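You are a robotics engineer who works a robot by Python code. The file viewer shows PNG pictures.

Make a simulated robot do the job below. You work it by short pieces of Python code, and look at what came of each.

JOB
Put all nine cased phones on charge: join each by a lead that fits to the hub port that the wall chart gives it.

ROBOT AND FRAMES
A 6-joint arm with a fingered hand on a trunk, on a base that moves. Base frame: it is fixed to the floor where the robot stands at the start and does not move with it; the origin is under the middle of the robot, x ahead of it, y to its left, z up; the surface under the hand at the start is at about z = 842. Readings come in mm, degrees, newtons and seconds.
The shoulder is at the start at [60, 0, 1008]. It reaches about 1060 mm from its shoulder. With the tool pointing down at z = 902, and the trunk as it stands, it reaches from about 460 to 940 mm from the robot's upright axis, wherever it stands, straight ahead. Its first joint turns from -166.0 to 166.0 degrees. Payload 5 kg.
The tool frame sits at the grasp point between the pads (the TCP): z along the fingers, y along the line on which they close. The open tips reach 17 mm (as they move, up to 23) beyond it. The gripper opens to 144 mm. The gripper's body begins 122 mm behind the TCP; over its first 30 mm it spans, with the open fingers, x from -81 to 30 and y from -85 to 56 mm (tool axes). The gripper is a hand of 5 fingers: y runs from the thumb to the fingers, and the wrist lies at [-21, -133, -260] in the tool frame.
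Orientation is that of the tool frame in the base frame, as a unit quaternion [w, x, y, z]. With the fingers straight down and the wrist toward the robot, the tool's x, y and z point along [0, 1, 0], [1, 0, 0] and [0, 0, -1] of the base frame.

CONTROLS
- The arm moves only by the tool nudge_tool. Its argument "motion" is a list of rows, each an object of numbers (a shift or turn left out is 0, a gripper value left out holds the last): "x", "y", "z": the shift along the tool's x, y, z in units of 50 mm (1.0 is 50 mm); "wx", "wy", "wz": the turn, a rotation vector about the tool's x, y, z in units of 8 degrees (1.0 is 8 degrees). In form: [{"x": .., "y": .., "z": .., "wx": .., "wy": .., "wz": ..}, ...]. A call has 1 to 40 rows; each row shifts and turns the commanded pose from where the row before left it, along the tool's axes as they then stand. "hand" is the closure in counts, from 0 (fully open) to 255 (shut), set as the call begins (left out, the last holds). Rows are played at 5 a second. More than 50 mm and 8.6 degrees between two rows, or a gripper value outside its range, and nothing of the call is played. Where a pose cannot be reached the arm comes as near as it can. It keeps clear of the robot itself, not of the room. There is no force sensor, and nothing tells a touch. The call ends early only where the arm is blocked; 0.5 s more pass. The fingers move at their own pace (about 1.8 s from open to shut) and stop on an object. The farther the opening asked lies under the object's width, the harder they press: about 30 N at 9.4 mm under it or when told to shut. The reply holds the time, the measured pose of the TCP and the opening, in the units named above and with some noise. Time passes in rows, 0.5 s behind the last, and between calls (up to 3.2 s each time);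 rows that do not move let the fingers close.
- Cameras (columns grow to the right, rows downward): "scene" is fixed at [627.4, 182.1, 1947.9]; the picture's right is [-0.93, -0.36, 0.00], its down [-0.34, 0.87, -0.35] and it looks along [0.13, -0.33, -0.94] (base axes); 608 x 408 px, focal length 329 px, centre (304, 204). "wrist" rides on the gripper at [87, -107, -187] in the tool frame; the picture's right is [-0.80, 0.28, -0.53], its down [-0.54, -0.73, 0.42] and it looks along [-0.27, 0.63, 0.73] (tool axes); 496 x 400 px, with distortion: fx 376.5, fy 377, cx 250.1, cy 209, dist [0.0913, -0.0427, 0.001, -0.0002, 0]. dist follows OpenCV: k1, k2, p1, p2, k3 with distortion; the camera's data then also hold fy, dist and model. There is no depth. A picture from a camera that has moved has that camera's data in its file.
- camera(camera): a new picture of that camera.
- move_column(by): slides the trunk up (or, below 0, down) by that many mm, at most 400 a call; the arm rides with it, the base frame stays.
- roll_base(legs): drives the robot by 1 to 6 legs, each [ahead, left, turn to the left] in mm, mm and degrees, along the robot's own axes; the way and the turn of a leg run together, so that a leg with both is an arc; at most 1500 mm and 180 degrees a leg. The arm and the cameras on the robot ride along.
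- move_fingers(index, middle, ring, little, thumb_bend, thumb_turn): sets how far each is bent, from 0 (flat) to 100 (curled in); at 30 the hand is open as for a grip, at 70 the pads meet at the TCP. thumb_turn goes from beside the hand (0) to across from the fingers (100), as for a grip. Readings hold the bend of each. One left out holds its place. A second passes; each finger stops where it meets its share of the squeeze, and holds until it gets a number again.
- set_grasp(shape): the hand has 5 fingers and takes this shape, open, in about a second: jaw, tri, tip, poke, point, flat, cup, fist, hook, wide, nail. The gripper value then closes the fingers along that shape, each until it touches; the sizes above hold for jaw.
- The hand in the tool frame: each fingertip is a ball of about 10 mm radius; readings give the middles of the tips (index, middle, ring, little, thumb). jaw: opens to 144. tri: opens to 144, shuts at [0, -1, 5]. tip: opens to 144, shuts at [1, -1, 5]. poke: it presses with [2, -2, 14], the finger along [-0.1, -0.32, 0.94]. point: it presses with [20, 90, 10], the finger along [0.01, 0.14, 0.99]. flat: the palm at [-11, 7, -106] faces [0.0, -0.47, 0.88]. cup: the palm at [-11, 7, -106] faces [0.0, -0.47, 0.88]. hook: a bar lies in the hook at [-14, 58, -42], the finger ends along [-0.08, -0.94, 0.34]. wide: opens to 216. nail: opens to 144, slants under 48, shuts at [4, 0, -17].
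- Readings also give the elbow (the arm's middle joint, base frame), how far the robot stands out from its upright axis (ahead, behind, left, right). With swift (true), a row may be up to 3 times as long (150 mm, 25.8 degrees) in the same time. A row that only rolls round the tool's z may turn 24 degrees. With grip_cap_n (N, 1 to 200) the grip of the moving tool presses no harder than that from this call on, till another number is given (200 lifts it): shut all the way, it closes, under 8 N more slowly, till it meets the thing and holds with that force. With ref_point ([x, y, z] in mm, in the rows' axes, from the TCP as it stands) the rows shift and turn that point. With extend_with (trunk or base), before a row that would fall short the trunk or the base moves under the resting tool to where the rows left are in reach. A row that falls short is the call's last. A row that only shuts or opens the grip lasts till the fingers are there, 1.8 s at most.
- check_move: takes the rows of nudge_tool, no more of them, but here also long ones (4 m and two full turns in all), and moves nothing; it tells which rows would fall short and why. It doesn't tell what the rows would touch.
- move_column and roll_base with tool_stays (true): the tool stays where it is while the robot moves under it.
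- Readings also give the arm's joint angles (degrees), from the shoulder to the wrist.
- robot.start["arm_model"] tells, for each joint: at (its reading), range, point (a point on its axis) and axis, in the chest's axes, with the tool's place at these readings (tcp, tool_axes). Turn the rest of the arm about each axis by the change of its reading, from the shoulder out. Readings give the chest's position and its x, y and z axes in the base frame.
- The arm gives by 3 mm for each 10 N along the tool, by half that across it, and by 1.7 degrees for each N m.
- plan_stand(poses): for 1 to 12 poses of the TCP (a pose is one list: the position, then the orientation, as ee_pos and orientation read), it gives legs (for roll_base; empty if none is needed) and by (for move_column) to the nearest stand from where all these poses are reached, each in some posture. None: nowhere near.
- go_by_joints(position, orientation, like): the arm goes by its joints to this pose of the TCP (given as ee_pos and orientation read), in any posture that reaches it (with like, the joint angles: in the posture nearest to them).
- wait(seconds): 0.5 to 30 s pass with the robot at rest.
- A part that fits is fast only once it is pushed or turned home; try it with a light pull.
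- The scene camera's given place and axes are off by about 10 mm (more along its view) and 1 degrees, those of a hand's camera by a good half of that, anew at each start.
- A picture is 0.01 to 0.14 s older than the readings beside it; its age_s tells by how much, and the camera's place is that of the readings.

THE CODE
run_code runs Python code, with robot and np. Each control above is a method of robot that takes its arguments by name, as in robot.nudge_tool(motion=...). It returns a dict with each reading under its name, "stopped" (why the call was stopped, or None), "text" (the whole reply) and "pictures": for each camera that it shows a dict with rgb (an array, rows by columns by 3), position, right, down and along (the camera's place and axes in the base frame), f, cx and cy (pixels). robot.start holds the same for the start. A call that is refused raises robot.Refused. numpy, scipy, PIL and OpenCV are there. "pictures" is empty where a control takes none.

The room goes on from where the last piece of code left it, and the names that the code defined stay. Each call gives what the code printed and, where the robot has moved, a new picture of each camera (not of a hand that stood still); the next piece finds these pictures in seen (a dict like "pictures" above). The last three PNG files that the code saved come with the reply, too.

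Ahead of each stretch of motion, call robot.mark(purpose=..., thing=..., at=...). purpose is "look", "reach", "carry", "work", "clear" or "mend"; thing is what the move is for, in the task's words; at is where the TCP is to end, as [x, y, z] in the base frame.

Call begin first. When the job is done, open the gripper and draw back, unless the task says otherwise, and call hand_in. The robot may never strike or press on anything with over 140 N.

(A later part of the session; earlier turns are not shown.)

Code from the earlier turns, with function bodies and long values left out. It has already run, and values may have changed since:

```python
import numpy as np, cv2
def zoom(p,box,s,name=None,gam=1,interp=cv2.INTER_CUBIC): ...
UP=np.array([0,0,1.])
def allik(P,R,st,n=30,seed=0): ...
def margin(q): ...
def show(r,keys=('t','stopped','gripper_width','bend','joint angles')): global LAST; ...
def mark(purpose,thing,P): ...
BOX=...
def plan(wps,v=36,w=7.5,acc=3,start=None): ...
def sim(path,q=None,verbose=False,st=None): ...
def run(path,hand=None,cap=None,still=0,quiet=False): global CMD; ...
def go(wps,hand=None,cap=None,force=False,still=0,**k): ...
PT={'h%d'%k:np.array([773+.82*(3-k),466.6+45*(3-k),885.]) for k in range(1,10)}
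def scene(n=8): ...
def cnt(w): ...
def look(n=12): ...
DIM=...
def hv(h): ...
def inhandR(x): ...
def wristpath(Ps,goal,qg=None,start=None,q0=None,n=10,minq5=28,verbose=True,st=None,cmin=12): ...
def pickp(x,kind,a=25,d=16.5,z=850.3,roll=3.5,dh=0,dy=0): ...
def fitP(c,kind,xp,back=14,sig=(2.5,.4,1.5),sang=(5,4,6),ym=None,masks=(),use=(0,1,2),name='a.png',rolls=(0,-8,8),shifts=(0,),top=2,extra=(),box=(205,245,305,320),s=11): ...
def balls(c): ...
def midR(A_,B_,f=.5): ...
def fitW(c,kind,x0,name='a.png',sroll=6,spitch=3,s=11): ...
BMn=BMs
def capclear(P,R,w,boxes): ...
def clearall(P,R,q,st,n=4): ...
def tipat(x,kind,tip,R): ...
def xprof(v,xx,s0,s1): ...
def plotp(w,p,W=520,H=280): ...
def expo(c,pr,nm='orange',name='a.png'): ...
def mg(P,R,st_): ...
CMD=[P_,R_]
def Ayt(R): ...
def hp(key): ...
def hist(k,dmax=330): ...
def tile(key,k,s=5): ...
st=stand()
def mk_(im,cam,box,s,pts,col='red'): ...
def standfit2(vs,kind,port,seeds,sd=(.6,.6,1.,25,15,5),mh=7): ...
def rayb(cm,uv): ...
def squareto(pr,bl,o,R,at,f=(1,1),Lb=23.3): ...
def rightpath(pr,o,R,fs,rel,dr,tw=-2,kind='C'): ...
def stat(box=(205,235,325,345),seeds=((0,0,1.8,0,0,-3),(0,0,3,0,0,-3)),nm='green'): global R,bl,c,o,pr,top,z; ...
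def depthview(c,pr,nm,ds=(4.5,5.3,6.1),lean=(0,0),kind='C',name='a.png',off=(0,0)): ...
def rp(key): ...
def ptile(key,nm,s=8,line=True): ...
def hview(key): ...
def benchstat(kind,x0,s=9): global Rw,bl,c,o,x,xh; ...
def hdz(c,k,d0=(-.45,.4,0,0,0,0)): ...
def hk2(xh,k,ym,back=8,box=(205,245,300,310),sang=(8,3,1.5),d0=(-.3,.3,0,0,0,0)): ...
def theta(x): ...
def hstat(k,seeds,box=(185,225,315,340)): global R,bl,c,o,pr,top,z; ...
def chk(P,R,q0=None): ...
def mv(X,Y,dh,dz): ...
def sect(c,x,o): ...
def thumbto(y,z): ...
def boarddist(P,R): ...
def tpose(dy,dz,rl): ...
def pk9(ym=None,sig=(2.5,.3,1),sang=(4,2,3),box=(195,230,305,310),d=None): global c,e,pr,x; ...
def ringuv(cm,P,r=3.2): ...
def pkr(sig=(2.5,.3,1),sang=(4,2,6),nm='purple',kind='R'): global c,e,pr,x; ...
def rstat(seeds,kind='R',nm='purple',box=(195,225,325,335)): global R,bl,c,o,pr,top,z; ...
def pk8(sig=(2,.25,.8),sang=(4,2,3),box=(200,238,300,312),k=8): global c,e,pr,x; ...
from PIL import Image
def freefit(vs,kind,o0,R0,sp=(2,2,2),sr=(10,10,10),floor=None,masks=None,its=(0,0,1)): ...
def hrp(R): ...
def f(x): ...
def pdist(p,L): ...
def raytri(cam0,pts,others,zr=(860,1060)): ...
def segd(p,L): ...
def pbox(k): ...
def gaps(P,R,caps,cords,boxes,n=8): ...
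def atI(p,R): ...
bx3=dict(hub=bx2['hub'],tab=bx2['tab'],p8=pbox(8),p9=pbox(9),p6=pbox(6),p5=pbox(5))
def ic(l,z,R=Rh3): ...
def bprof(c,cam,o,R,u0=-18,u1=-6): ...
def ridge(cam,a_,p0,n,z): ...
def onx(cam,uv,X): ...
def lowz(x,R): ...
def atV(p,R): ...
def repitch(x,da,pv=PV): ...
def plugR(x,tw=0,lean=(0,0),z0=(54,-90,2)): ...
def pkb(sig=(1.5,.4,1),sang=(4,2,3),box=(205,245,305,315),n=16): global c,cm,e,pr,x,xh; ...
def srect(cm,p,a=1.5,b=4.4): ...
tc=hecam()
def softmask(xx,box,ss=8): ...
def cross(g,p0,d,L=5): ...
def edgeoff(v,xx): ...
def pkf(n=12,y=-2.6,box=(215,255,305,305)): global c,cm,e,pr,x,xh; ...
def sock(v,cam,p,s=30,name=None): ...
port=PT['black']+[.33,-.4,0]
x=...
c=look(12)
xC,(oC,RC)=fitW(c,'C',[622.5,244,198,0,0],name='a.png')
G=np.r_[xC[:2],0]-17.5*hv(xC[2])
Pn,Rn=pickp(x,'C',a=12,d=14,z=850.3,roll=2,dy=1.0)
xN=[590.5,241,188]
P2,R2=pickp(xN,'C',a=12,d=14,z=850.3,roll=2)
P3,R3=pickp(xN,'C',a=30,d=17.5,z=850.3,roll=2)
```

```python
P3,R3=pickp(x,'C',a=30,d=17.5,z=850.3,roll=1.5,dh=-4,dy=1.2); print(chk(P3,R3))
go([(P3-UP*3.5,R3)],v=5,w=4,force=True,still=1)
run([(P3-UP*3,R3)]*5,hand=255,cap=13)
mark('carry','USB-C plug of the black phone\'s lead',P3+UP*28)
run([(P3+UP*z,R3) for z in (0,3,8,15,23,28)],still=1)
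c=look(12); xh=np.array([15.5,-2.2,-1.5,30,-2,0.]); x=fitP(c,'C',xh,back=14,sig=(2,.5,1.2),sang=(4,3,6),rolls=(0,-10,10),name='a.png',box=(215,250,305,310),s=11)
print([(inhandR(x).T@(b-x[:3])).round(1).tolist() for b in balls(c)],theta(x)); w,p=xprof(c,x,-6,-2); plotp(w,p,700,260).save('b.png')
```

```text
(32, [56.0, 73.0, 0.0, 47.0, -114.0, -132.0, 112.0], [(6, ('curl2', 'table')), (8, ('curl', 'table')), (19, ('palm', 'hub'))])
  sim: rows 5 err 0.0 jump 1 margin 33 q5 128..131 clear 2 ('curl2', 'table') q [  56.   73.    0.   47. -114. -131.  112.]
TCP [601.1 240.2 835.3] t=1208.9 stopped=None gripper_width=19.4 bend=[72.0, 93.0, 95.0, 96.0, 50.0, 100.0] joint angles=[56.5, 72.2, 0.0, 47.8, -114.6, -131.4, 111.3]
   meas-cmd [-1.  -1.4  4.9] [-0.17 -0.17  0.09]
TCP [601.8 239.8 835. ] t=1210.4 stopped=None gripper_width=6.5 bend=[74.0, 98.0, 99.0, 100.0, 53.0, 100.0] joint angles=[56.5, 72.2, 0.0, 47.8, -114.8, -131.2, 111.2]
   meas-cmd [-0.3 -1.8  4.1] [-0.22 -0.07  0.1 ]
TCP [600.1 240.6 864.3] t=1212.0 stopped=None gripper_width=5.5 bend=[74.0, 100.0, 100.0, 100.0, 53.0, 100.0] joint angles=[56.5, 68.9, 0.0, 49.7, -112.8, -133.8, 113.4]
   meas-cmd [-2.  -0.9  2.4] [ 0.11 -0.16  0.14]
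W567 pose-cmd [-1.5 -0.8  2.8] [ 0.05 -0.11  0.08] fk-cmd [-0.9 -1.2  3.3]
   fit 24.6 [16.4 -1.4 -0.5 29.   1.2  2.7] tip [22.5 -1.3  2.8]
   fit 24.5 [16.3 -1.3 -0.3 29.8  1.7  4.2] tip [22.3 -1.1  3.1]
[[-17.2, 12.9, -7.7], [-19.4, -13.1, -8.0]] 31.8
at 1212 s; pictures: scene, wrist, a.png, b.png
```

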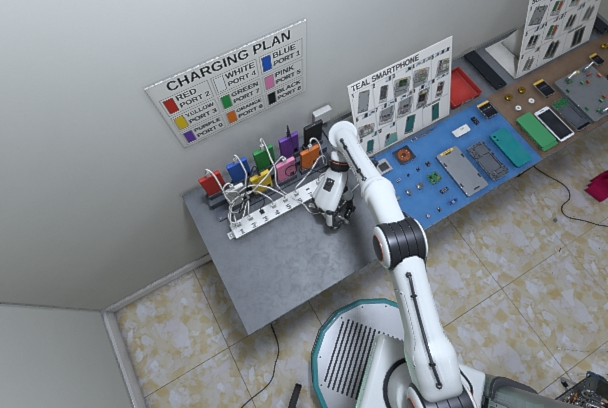

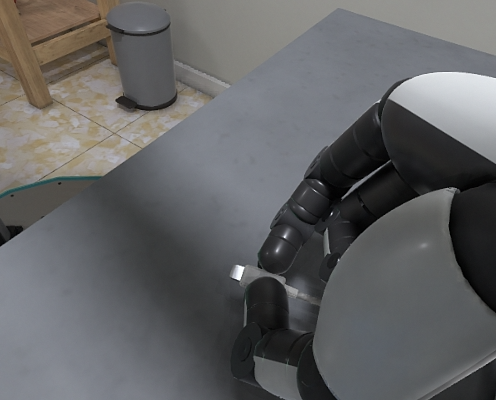

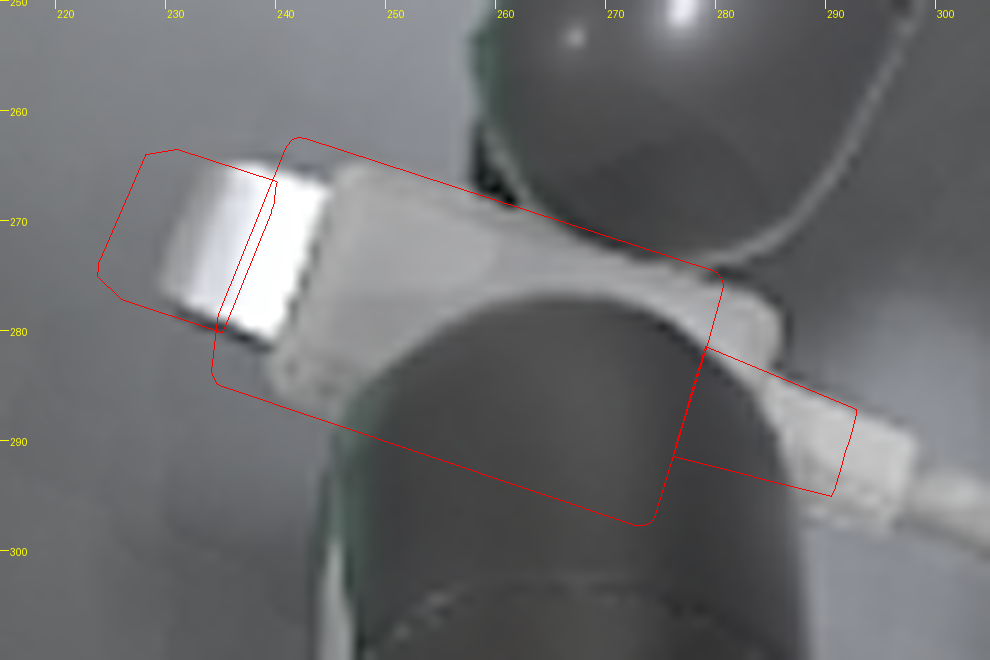

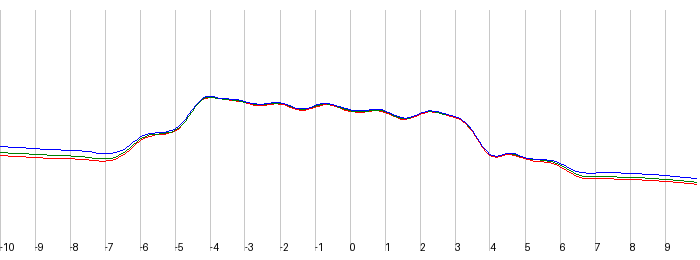

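```python
import inspect
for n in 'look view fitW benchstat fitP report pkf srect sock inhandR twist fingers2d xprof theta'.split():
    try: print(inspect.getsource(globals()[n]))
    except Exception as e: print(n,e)
print(DIM, BMn)
```

```text
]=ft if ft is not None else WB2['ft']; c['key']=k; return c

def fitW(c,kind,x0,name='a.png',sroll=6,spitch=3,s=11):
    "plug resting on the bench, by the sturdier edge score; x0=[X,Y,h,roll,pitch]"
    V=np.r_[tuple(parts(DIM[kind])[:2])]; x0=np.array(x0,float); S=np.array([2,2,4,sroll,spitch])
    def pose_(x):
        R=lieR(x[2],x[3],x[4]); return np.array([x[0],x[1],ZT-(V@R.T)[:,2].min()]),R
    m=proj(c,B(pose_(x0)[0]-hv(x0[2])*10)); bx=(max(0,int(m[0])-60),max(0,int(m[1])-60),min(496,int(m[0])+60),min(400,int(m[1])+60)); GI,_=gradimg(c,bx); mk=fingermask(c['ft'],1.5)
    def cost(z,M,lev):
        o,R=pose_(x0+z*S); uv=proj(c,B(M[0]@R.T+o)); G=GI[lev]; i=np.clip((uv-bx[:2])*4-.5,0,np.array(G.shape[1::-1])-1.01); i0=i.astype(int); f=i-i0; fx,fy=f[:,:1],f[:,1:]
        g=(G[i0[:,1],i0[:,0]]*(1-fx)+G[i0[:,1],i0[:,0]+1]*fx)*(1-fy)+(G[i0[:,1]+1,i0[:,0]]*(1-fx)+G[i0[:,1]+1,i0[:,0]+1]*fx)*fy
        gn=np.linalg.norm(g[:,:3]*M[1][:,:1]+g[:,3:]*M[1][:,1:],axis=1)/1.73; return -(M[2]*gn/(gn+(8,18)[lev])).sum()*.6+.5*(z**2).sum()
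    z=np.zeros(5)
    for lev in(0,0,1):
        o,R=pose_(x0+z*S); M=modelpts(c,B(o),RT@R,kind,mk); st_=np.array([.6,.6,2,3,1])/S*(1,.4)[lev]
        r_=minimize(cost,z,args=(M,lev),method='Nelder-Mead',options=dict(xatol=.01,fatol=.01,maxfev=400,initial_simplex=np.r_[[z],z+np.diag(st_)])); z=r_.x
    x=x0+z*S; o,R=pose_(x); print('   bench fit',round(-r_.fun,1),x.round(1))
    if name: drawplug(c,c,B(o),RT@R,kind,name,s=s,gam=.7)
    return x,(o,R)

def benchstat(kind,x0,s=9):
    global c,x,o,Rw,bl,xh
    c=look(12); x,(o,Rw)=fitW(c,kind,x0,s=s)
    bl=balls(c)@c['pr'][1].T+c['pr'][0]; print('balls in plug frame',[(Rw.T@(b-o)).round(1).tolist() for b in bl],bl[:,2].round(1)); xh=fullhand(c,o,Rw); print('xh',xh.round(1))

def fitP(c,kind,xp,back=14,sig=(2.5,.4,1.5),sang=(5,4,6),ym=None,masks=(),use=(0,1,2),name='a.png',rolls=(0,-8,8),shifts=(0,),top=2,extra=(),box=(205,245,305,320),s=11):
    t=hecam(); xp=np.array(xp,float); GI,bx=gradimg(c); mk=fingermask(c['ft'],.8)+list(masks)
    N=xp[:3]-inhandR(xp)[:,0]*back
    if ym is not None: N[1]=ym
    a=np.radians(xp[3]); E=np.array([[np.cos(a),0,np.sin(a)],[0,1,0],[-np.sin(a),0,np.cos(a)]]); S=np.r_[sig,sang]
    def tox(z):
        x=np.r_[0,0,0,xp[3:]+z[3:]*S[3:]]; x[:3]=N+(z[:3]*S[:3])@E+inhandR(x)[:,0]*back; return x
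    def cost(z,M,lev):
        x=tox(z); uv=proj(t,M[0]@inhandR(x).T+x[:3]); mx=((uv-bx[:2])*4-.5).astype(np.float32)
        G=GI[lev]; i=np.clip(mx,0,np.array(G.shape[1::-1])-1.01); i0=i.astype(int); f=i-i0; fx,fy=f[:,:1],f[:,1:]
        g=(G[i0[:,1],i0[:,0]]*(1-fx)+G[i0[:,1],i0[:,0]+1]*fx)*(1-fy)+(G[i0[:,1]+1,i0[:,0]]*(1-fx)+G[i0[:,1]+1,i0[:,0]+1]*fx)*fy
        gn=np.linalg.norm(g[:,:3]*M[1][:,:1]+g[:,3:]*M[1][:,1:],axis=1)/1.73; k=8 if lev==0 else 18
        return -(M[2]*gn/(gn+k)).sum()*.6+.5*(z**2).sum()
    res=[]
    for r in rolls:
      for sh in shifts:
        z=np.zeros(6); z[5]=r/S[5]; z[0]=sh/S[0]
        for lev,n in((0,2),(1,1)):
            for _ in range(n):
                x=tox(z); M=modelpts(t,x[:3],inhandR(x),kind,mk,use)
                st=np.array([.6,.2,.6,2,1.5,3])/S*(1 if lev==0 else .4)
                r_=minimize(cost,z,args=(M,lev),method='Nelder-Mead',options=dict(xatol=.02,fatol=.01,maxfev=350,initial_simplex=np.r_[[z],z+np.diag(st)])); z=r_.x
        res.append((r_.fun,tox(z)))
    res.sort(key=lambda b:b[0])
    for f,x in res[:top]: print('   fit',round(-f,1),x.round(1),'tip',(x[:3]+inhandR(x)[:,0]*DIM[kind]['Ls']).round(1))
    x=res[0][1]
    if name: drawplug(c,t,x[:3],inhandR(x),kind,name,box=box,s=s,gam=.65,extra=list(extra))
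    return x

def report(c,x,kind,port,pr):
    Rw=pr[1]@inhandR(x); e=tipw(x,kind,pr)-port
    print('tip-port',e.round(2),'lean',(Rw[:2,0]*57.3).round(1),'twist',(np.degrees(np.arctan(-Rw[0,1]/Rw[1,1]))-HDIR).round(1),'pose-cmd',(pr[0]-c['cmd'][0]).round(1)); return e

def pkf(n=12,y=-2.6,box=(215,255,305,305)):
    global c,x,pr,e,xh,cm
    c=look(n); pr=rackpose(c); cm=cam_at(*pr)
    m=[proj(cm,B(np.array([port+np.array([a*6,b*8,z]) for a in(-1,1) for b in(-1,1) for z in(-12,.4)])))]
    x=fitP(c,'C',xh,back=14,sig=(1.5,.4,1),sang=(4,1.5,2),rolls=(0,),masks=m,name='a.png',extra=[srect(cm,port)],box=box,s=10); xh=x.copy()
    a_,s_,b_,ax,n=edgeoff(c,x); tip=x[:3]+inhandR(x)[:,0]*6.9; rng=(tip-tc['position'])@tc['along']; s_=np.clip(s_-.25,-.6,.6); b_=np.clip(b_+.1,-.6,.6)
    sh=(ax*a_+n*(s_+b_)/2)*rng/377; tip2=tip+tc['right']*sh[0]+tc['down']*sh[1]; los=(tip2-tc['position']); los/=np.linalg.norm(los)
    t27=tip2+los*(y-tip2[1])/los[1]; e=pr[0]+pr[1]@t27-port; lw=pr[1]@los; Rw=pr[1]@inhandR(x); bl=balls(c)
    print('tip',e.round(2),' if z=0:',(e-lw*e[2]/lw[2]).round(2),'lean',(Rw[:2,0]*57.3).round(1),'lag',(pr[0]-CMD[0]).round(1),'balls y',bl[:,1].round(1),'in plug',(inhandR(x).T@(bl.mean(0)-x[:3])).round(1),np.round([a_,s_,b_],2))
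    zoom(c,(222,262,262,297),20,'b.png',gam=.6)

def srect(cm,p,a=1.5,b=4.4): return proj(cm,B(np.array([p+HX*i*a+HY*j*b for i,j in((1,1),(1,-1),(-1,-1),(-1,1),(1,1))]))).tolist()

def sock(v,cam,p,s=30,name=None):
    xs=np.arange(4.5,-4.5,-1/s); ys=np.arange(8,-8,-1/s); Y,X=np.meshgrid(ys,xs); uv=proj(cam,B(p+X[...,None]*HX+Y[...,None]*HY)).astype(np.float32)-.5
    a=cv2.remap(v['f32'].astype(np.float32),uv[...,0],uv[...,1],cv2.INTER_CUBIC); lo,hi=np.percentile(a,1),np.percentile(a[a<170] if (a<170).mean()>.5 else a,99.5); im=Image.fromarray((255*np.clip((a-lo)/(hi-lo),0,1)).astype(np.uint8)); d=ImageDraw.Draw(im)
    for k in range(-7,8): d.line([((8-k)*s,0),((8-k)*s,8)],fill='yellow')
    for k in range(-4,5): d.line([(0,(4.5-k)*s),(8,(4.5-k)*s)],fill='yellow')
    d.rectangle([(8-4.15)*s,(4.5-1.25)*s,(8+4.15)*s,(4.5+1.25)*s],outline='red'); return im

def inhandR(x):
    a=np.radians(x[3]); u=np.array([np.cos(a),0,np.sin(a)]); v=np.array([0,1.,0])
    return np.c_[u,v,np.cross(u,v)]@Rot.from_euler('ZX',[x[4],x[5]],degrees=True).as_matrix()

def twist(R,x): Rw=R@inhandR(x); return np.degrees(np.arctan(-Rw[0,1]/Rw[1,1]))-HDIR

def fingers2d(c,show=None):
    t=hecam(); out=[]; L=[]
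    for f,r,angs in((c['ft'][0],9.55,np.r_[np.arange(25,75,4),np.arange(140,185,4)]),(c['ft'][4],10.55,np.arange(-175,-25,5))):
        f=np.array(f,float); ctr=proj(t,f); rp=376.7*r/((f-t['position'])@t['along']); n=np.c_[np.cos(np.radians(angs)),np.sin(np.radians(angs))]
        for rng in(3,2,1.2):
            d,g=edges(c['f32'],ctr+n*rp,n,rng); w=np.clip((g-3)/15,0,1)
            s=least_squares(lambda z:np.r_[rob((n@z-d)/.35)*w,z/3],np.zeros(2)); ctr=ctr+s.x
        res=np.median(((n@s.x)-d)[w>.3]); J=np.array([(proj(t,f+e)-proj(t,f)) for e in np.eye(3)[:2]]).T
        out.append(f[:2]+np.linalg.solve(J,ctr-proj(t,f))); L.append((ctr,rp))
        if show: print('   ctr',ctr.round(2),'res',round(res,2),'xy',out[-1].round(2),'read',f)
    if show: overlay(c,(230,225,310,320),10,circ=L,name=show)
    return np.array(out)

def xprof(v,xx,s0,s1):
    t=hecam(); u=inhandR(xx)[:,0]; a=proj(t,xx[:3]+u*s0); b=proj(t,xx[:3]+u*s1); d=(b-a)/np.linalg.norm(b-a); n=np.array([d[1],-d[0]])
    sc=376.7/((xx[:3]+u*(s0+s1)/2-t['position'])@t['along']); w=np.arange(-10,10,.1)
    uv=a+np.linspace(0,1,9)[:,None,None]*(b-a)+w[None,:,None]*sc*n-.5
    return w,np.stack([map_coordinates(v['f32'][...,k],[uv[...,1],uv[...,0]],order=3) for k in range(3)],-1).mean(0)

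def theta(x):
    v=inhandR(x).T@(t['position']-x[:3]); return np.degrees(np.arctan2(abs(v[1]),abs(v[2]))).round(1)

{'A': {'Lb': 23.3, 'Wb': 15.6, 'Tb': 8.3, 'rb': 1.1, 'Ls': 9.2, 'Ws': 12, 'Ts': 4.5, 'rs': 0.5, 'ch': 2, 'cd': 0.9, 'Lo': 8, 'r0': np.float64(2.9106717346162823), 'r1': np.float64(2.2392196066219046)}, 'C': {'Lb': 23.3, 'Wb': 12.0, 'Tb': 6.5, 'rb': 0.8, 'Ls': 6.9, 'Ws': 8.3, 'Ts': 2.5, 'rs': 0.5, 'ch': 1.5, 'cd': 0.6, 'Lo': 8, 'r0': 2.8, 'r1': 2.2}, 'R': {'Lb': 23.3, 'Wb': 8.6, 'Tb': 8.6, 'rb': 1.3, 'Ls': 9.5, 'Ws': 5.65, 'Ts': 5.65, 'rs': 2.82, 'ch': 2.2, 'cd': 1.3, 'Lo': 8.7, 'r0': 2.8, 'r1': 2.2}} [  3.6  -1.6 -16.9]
at 1212 s; pictures: none, as the robot has not moved
```

```python
c=look(12); zoom(c,(0,0,496,400),2,name='a.png',gam=.8)
s_=scene(6); zoom(s_,(150,0,480,260),3,name='b.png',gam=.8)
print(CMD[0],Ayt(CMD[1]),LAST['gripper_width'],LAST['bend'])
```

```text
W568 pose-cmd [-1.5 -0.8  2.8] [ 0.05 -0.11  0.08] fk-cmd [-0.9 -1.2  3.3]
[602.09 241.57 861.91] [120.   17.1   1.5] 5.5 [74.0, 100.0, 100.0, 100.0, 53.0, 100.0]
at 1212 s; pictures: a.png, b.png
```

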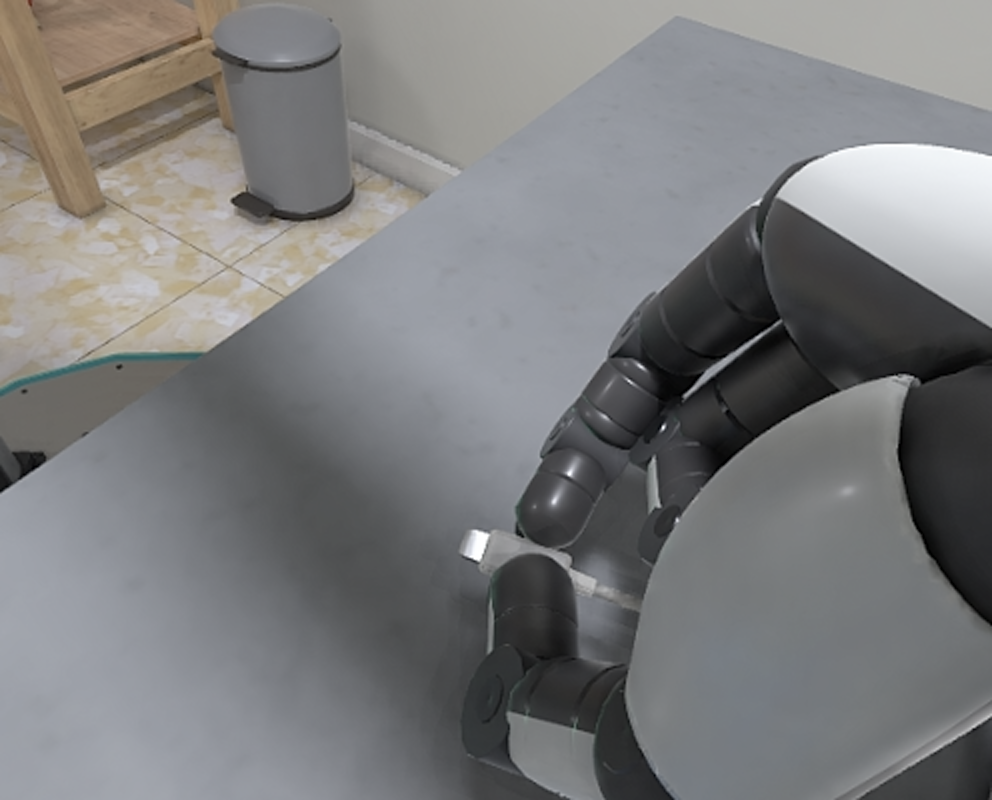

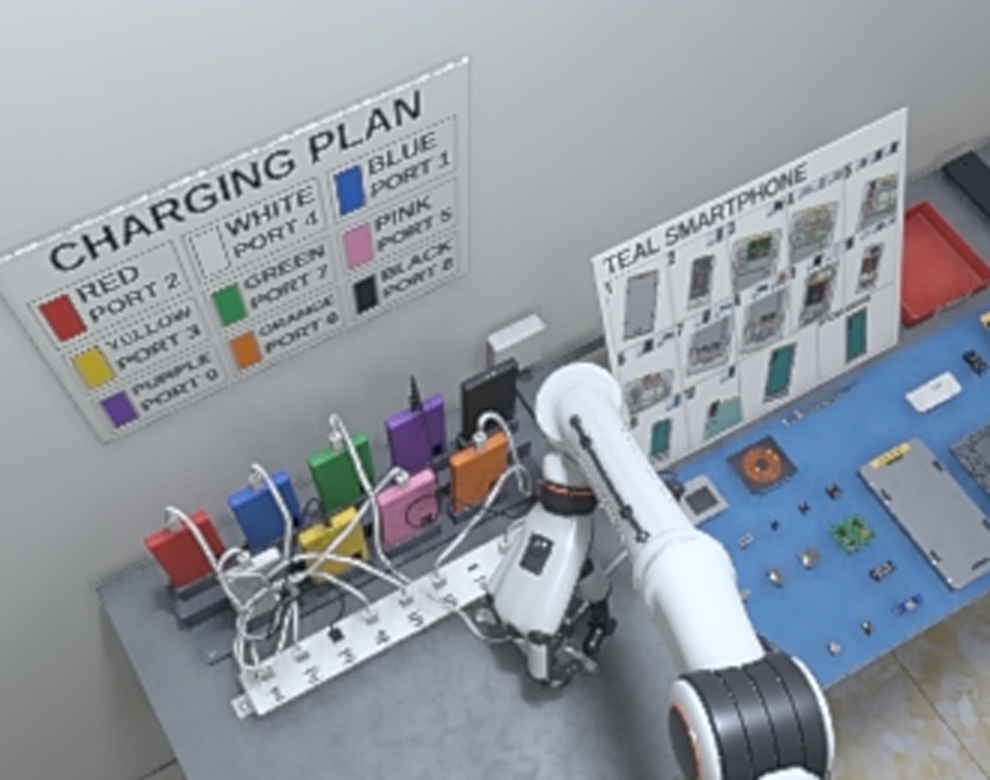

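```python
bl=balls(c); print(bl.round(1))
for seed in ([13.5,-1.6,-1.7,28,1,2],[12.5,-1.6,-2.3,28,1,2]):
    x=fitP(c,'C',seed,back=14,sig=(1.2,.4,1),sang=(4,3,4),rolls=(0,-6,6),name='a.png',box=(215,250,315,315),s=11)
zoom(c,(215,250,315,315),11,'b.png',gam=.8)
```

```text
[[  4.6  11.4 -15.2]
 [  3.9 -14.5 -17.3]]
   fit 55.5 [13.7 -1.1 -1.8 28.   2.8  4.2] tip [19.7 -0.7  1.4]
   fit 55.4 [13.7 -1.  -1.8 28.1  2.9  4.1] tip [19.7 -0.7  1.4]
   fit 54.9 [13.7 -1.1 -1.9 28.   2.9  4.1] tip [19.8 -0.8  1.3]
   fit 54.9 [13.7 -1.1 -1.9 28.2  2.9  4.2] tip [19.7 -0.7  1.3]
at 1212 s; pictures: a.png, b.png
```

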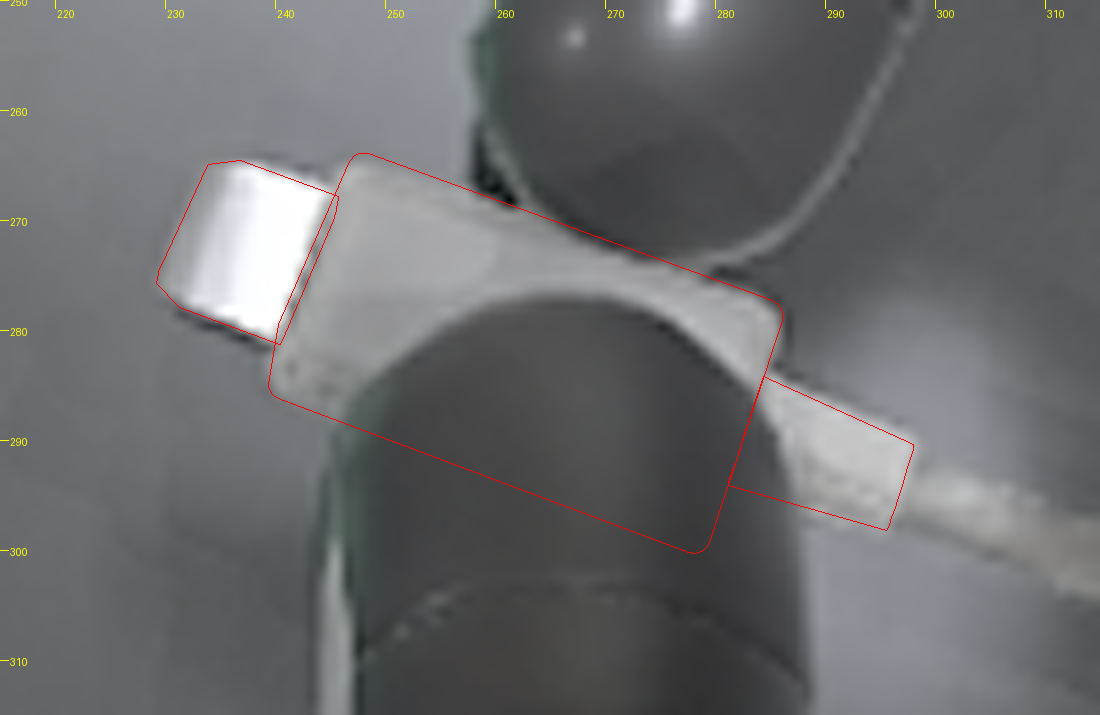

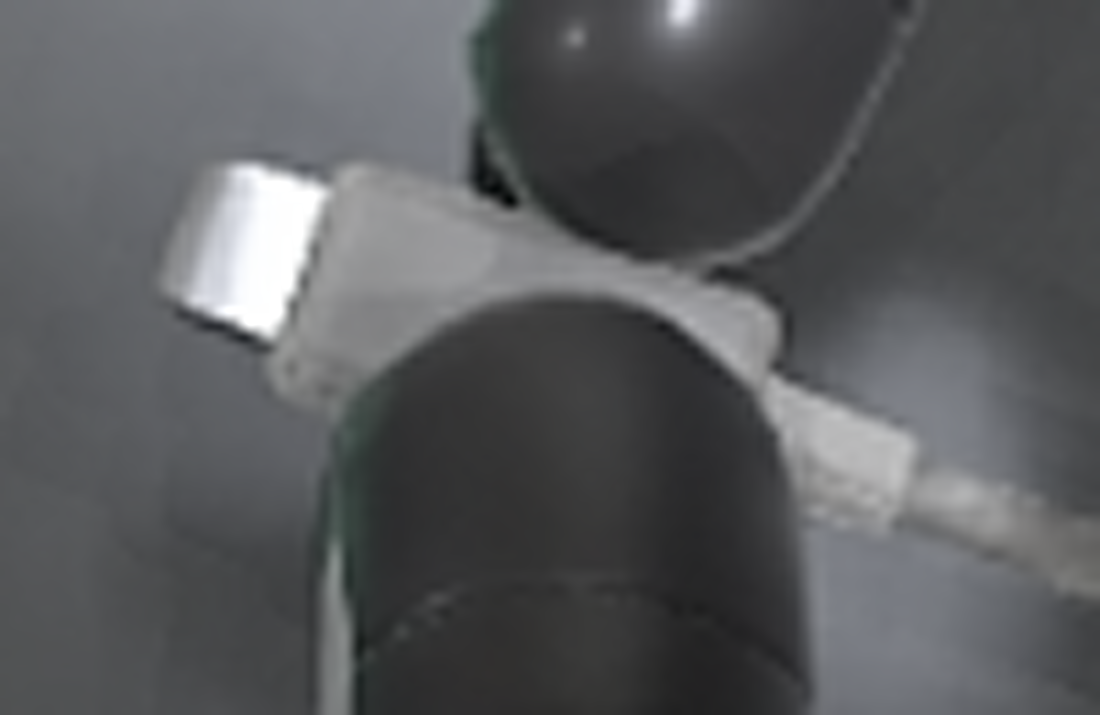

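```python
xh=x.copy()
Rg,zg=plugR(xh,z0=(28,0,0)); print(zg)
Pg=tipat(xh,'C',port+[0,0,16],Rg); print(Pg,chk(Pg,Rg),boarddist(Pg,Rg))
W=wristpath([(615,236,925),(680,222,1010),(775,200,1082),(860,190,1088)],(Pg,Rg),n=12)
path=plan(W,v=32,w=7); ok,q=sim(path)
for p,r in path[::2]:
    u=(r@inhandR(xh))[:,0]; tail=p+r@(xh[:3]-inhandR(xh)[:,0]*31)
    print(p.round(0),'axis',u.round(2),'cord span',round(np.linalg.norm(tail-(PT['h8']+[0,0,31]))),boarddist(p,r).min())
print({k:v.round(0).tolist() for k,v in PT.items()})
```

```text
[28.   4.1 -2.9]
[ 911.15  189.48 1062.37] (63, [66.0, 50.0, 0.0, 65.0, -85.0, -75.0, 19.0], [(40, ('knuckle', 'back')), (57, ('thumb', 'board3')), (65, ('palm2', 'board3'))]) [162. 146. 127. 119. 155. 129. 196. 252.]
  wristpath turn 99 (direct 93) clear 56 (0, 0) [[13, 113, 6], [8, 97, 11], [8, 76, 10], [8, 56, 6], [7, 42, 2], [5, 32, -1]]
  sim: rows 18 err 0.0 jump 9 margin 32 q5 74..132 clear 40 ('knuckle', 'back') q [ 66.  50.   0.  65. -85. -74.  19.]
[602. 241. 867.] axis [-0.98 -0.22  0.01] cord span 149 108.0
[607. 239. 898.] axis [-0.98 -0.13 -0.14] cord span 143 101.0
[623. 234. 941.] axis [-0.94 -0.02 -0.33] cord span 141 137.0
[658. 227. 987.] axis [-0.85  0.04 -0.53] cord span 143 159.0
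[ 699.  217. 1029.] axis [-0.72  0.07 -0.69] cord span 162 174.0
[ 743.  206. 1068.] axis [-0.57  0.07 -0.82] cord span 193 175.0
[ 799.  196. 1085.] axis [-0.39  0.07 -0.92] cord span 213 157.0
[ 859.  190. 1087.] axis [-0.19  0.05 -0.98] cord span 231 136.0
[ 904.  190. 1070.] axis [-0.03  0.01 -1.  ] cord span 234 121.0
{'h1': [774.0, 558.0, 871.0], 'h2': [774.0, 514.0, 871.0], 'h3': [773.0, 469.0, 871.0], 'h4': [772.0, 423.0, 871.0], 'h5': [771.0, 378.0, 871.0], 'h6': [771.0, 333.0, 871.0], 'h7': [770.0, 288.0, 871.0], 'h8': [769.0, 243.0, 871.0], 'h9': [768.0, 198.0, 871.0], 'L3A': [653.0, 394.0, 849.0], 'L3s': [690.0, 402.0, 848.0], 'L5s': [487.0, 433.0, 845.0], 'L6A': [582.0, 497.0, 848.0], 'L6s': [554.0, 510.0, 847.0], 'L7s': [652.0, 241.0, 847.0], 'L9A': [644.0, 304.0, 847.0], 'red': [909.0, 564.0, 1028.0], 'L1A': [495.0, 665.0, 847.0], 'L1boot': [515.0, 664.0, 845.0], 'corner': [450.0, 698.0, 840.0], 'L2A': [503.0, 562.0, 847.0], 'L2s': [505.0, 528.0, 847.0], 'blue': [908.0, 470.0, 1028.0], 'white': [851.0, 518.0, 993.0], 'yellow': [849.0, 424.0, 993.0], 'green': [906.0, 376.0, 1028.0], 'purple': [904.0, 282.0, 1028.0], 'black': [903.0, 188.0, 1028.0], 'pink': [847.0, 330.0, 993.0], 'orange': [846.0, 236.0, 993.0]}
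at 1212 s; pictures: none, as the robot has not moved
```

```python
mark('carry','USB-C plug of the lead to the black phone',Pg)
r=run(plan(W,v=28,w=6),still=1)
pkb(); xh0=xh.copy()
zoom(c,(0,0,496,400),2,name='b.png',gam=.8)
```

```text
TCP [ 908.8  188.1 1063.8] t=1216.6 stopped=None gripper_width=3.8 bend=[75.0, 100.0, 100.0, 100.0, 53.0, 100.0] joint angles=[66.6, 49.4, 0.0, 65.4, -84.5, -75.0, 19.5]
   meas-cmd [-2.4 -1.3  1.4] [ 0.21 -0.01  0.07]
W569 pose-cmd [-1.7 -1.4  0.5] [0.24 0.07 0.12] fk-cmd [-1.7 -0.3  2.5]
  rack pose [0.78 0.25 0.24 0.07 0.02 0.01] +- [0.16 0.1  0.07] [('red', 18, 0.2), ('blue', 14, 0.13), ('green', 44, 0.19), ('purple', 83, 0.11), ('black', 119, 0.08), ('yellow', 7, 0.23), ('pink', 46, 0.39), ('orange', 106, 0.24)]
   fit 40.5 [15.  -0.1 -3.7 21.   6.4  4.4] tip [21.4  0.6 -1.2]
tip-port [-4.01  0.17 16.38] lean [-7.3  3.5] twist -1.0 pose-cmd [-0.9 -1.1  0.7]
at 1217 s; pictures: scene, wrist, a.png, b.png
```

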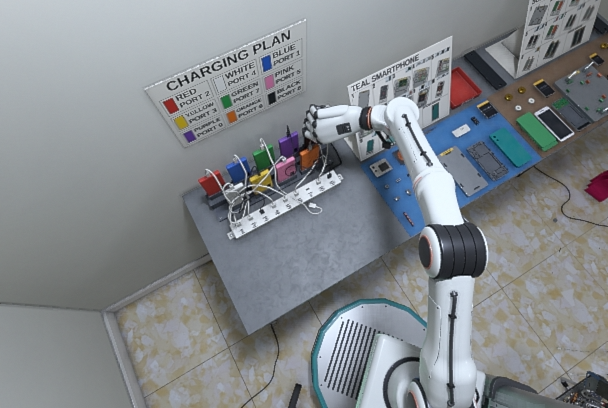

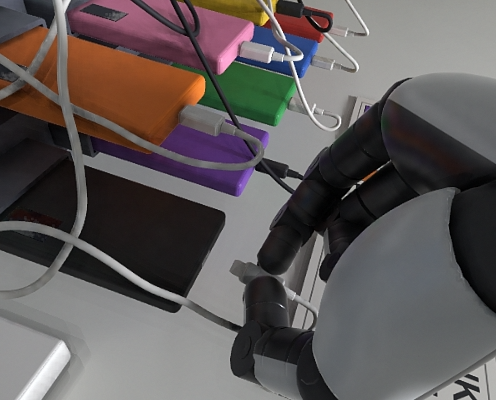

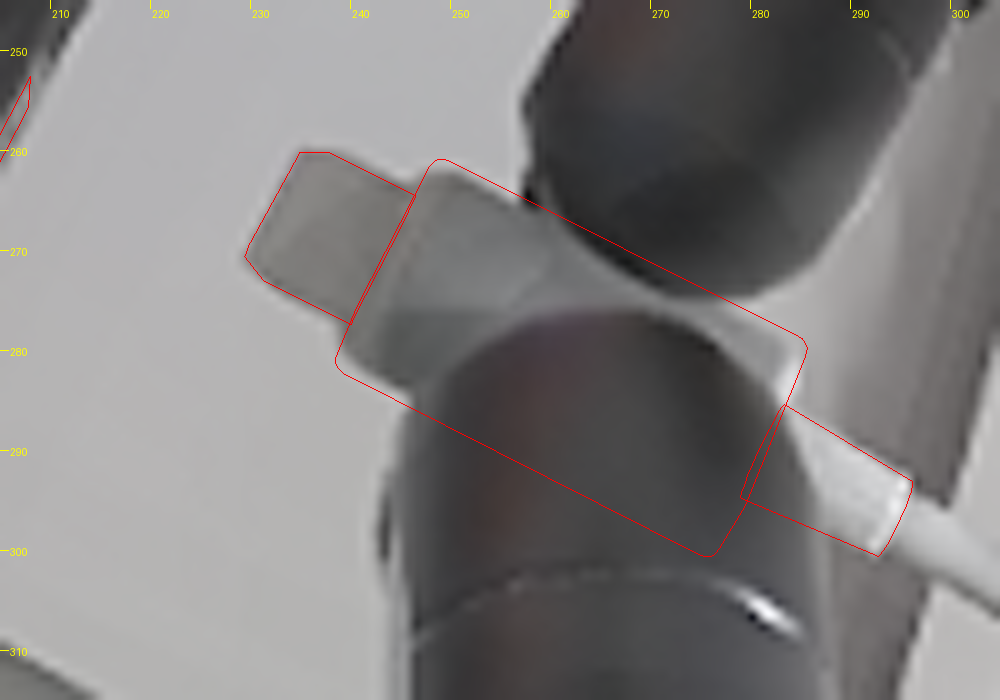

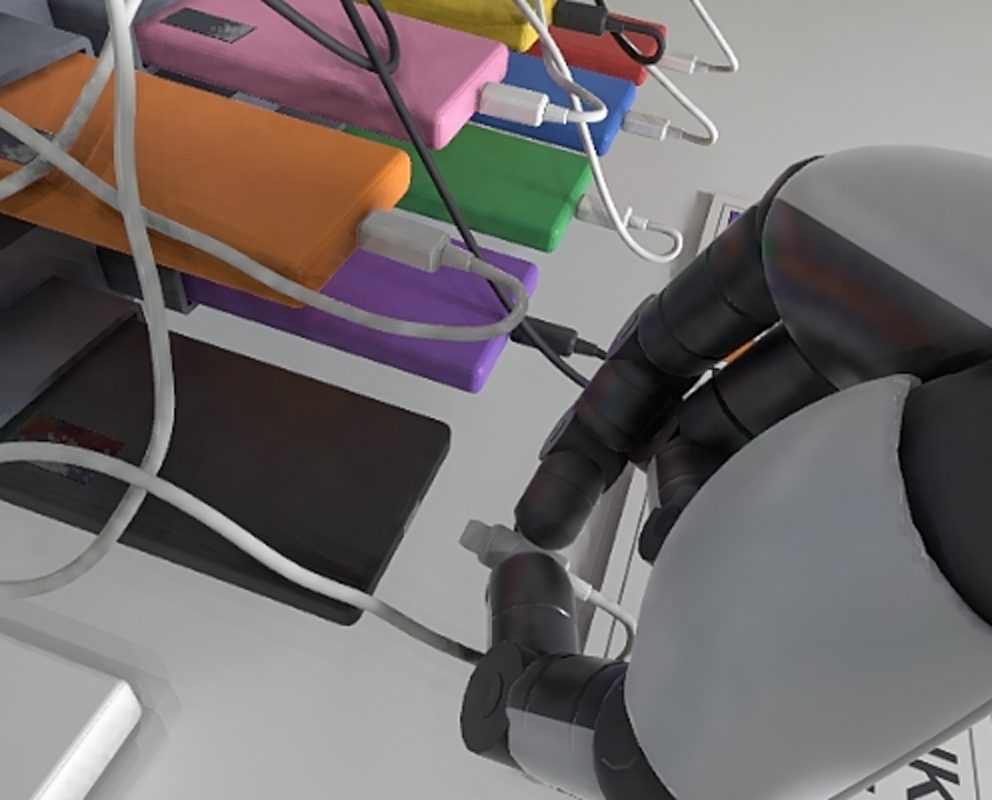

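```python
print(balls(c).round(1))
x=fitP(c,'C',[14.5,-1.4,-3,21,3,0],back=14,sig=(1.2,.6,1),sang=(4,4,20),rolls=(0,-15,15,30,-30),name='a.png',box=(220,250,300,310),s=13,top=5)
im=zoom(c,(220,250,300,310),13,'b.png',gam=1)
v=c['f32'][250:310,220:300].mean(2); a=np.clip((v-60)/(150-60),0,1); Image.fromarray((a*255).astype(np.uint8)).resize((80*13,60*13),Image.BICUBIC).save('c.png')
print(theta(x))
```

```text
[[  4.7   9.9 -15.6]
 [  4.5 -14.4 -17.3]]
   fit 48.6 [ 15.   -0.1  -3.4  21.6   6.4 -30.8] tip [21.4  0.7 -0.9]
   fit 47.8 [ 15.1  -0.1  -3.6  21.1   6.5 -28.3] tip [21.5  0.6 -1.1]
   fit 47.8 [ 15.   -0.1  -3.5  21.5   6.6 -28.8] tip [21.4  0.7 -1. ]
   fit 47.8 [ 15.1  -0.2  -3.8  20.6   6.3 -30.3] tip [21.6  0.5 -1.3]
   fit 47.8 [ 15.2  -0.4  -3.9  19.5   5.4 -28.8] tip [21.7  0.3 -1.7]
1.3
at 1217 s; pictures: a.png, b.png, c.png
```

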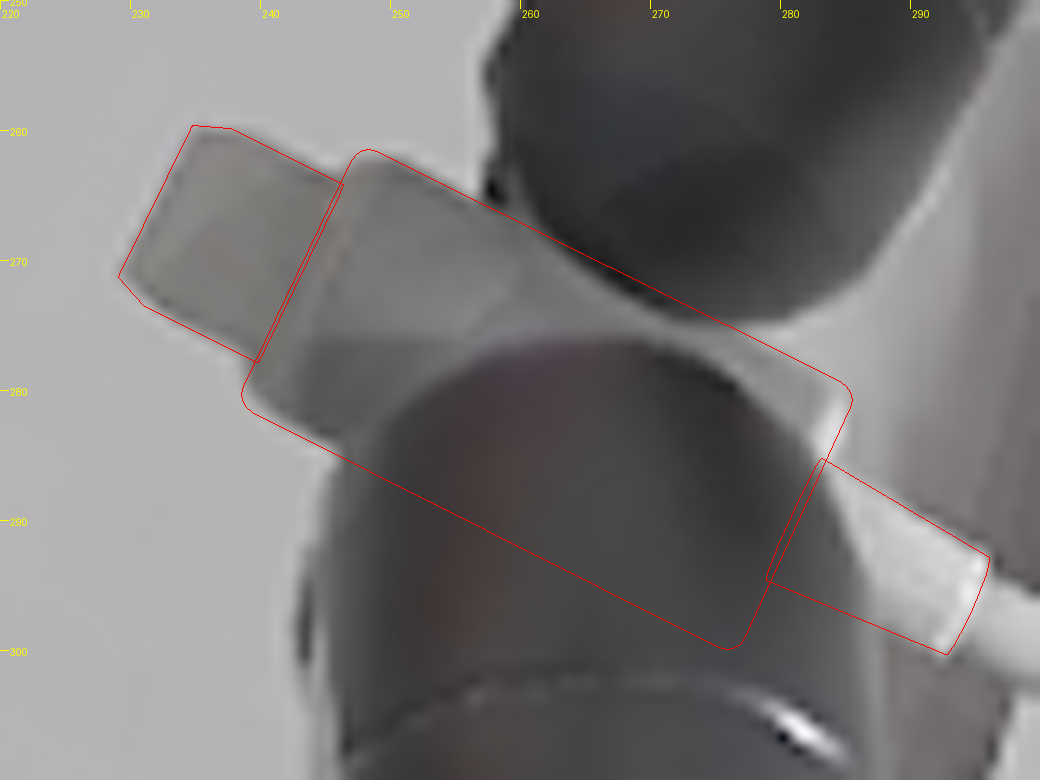

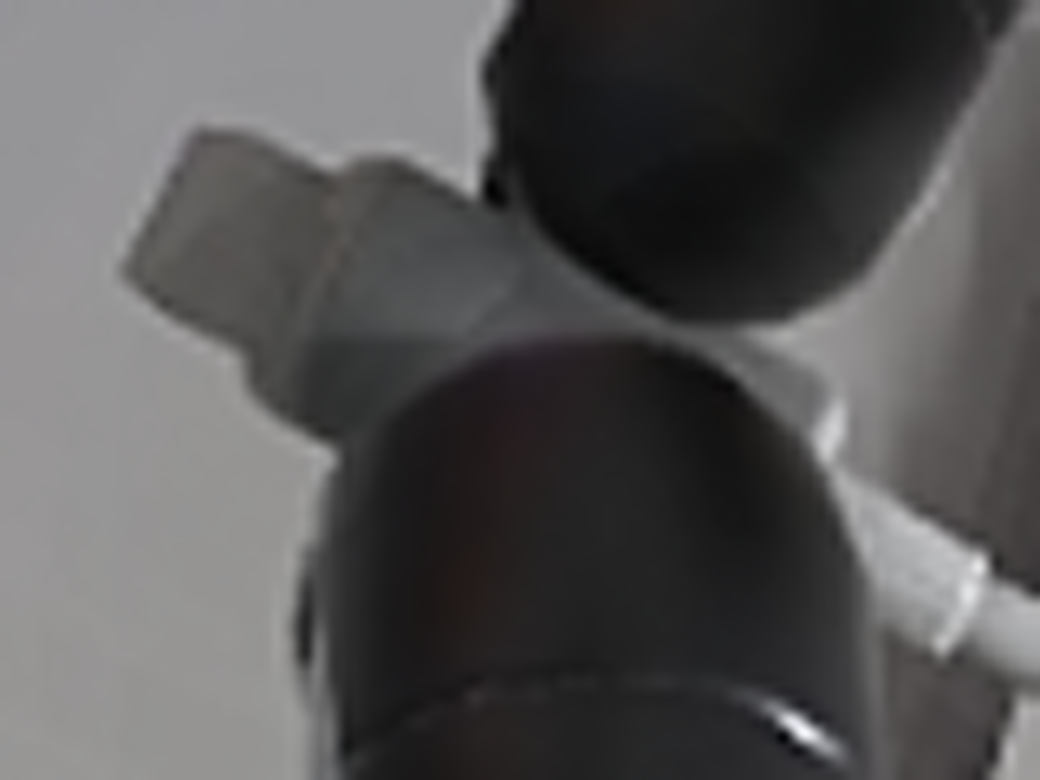

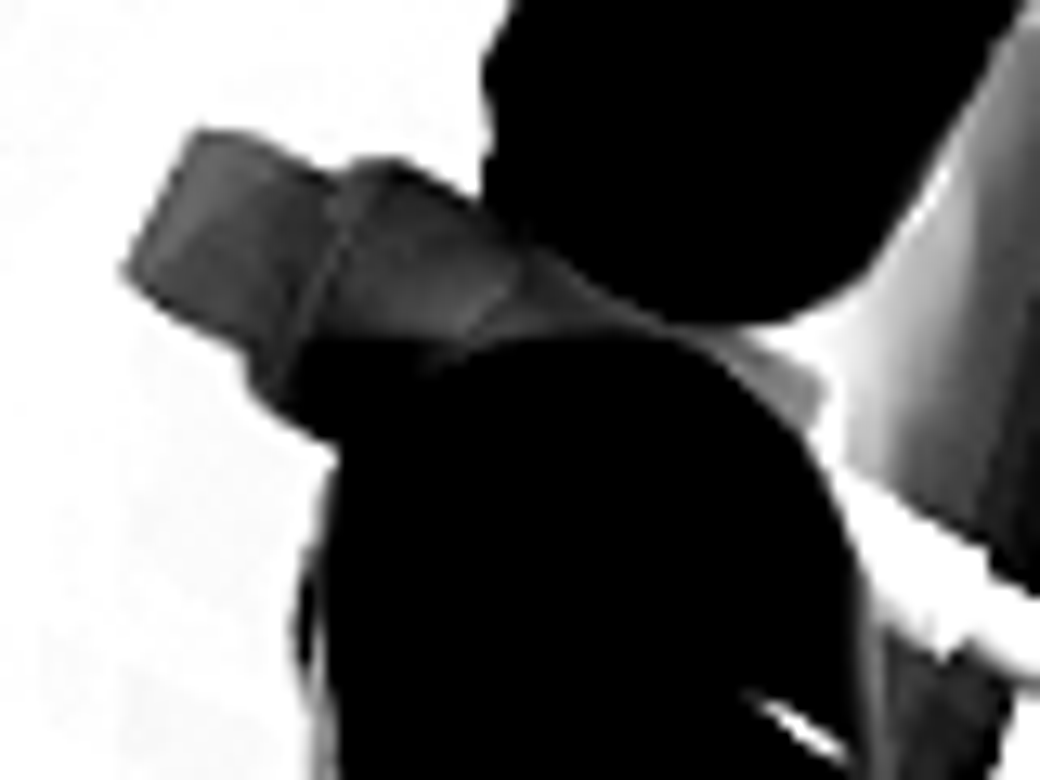

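```python
c=look(30)
def wid(w,p,bg=None):
    g=p.mean(1); bg=np.median(np.r_[g[:15],g[-15:]]) if bg is None else bg
    out=[]
    for side in (1,-1):
        gg=g[::side]; ww=w[::side]; i=np.argmax(gg<bg-25); inner=gg[i+6:i+12].mean(); th=(gg[max(0,i-14):i-8].mean()+inner)/2; j=np.argmax(gg<th); out.append(ww[j-1]+(ww[j]-ww[j-1])*(gg[j-1]-th)/(gg[j-1]-gg[j]))
    return np.round(out,2),round(out[1]-out[0],2)
ims=[]
for s0,s1 in((1.5,4.5),(-3.2,-1.4)):
    w,p=xprof(c,x,s0,s1); print(s0,s1,wid(w,p)); ims.append(plotp(w,p))
im=Image.new('RGB',(1040,280)); [im.paste(i,(520*k,0)) for k,i in enumerate(ims)]; im.save('a.png')
for th in (0,10,20,30,40,50,60):
    a=np.radians(th); print(th,round(7.3*np.cos(a)+1.5*np.sin(a)+1,2),round(10.4*np.cos(a)+4.9*np.sin(a)+1.6,2))
print(LAST['gripper_width'],balls(c).round(1))
```

```text
W570 pose-cmd [-1.7 -1.4  0.5] [0.24 0.07 0.12] fk-cmd [-1.7 -0.3  2.5]
1.5 4.5 (array([-4.39,  4.22]), np.float64(8.61))
-3.2 -1.4 (array([-6.26,  6.01]), np.float64(12.27))
0 8.3 12.0
10 8.45 12.69
20 8.37 13.05
30 8.07 13.06
40 7.56 12.72
50 6.84 12.04
60 5.95 11.04
3.8 [[  4.7   9.9 -15.6]
 [  4.5 -14.4 -17.3]]
at 1217 s; pictures: a.png
```

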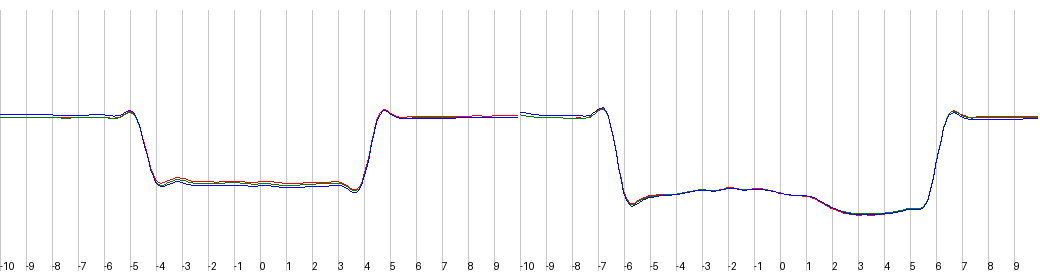

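```python
x=fitP(c,'C',[15,-1.7,-5.6,16,3,-30],back=14,sig=(1.5,.15,2),sang=(5,.7,2),ym=-2.5,rolls=(0,),name='a.png',box=(220,250,300,310),s=12)
xh=x.copy()
for lean in (-14,-7,0):
  for tw in (0,8):
    Rg,zg=plugR(xh,tw=tw,lean=(lean,0),z0=(20,-30,0)); Pg=tipat(xh,'C',port+[0,0,0],Rg); print(lean,tw,zg,Pg.round(0),chk(Pg,Rg),'cam z',(Pg+Rg@tc['position']-port).round(0))
print(BOX)
```

```text
fit 49.0 [ 16.1  -1.7  -6.3  14.9   3.  -30.2] tip [22.8 -1.4 -4.5]
-14 0 [ 27.2 -28.8 -10.2] [ 918.  184. 1046.] (59, [55.0, 37.0, 0.0, 88.0, -70.0, -24.0, -11.0], [(6, ('knuckle', 'back')), (50, ('curl2', 'back')), (54, ('palm', 'back'))]) cam z [-205.    4.   40.]
-14 8 [ 28.1 -20.7  -8.4] [ 918.  186. 1046.] (62, [58.0, 39.0, 0.0, 85.0, -79.0, -36.0, -0.0], [(9, ('knuckle', 'back')), (52, ('curl2', 'back')), (58, ('knuckle', 'front'))]) cam z [-204.  -26.   39.]
-7 0 [ 21.  -29.7  -6.6] [ 916.  184. 1048.] (54, [55.0, 37.0, 0.0, 93.0, -45.0, -32.0, -34.0], [(7, ('knuckle', 'back')), (51, ('curl2', 'back')), (54, ('palm', 'back'))]) cam z [-209.    4.   14.]
-7 8 [ 21.4 -21.7  -5.7] [ 916.  186. 1048.] (57, [59.0, 39.0, 0.0, 90.0, -59.0, -41.0, -20.0], [(8, ('knuckle', 'back')), (52, ('curl2', 'back')), (55, ('knuckle', 'front'))]) cam z [-207.  -25.   14.]
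0 0 [ 14.9 -30.2  -3. ] [ 913.  184. 1049.] (51, [56.0, 38.0, 0.0, 96.0, -29.0, -42.0, -44.0], [(7, ('knuckle', 'back')), (51, ('palm', 'front')), (51, ('curl2', 'back'))]) cam z [-209.    4.  -12.]
0 8 [ 14.9 -22.2  -3. ] [ 913.  186. 1049.] (53, [59.0, 40.0, 0.0, 94.0, -43.0, -49.0, -32.0], [(7, ('knuckle', 'back')), (52, ('curl2', 'back')), (53, ('palm', 'front'))]) cam z [-207.  -25.  -12.]
{'table': ((449, -2000, 700), (1000, 697, 842)), 'hub': ((736, 165, 800), (792, 587, 872)), 'front': ((834, 195, 800), (856, 560, 998)), 'back': ((896, 145, 800), (916, 612, 1032)), 'wall': ((995, -2000, 0), (1200, 2000, 2500)), 'board': ((778, -450, 800), (1000, 52, 930)), 'board2': ((812, -450, 800), (1000, 52, 1020)), 'board3': ((845, -450, 800), (1000, 52, 1135))}
at 1217 s; pictures: a.png
```

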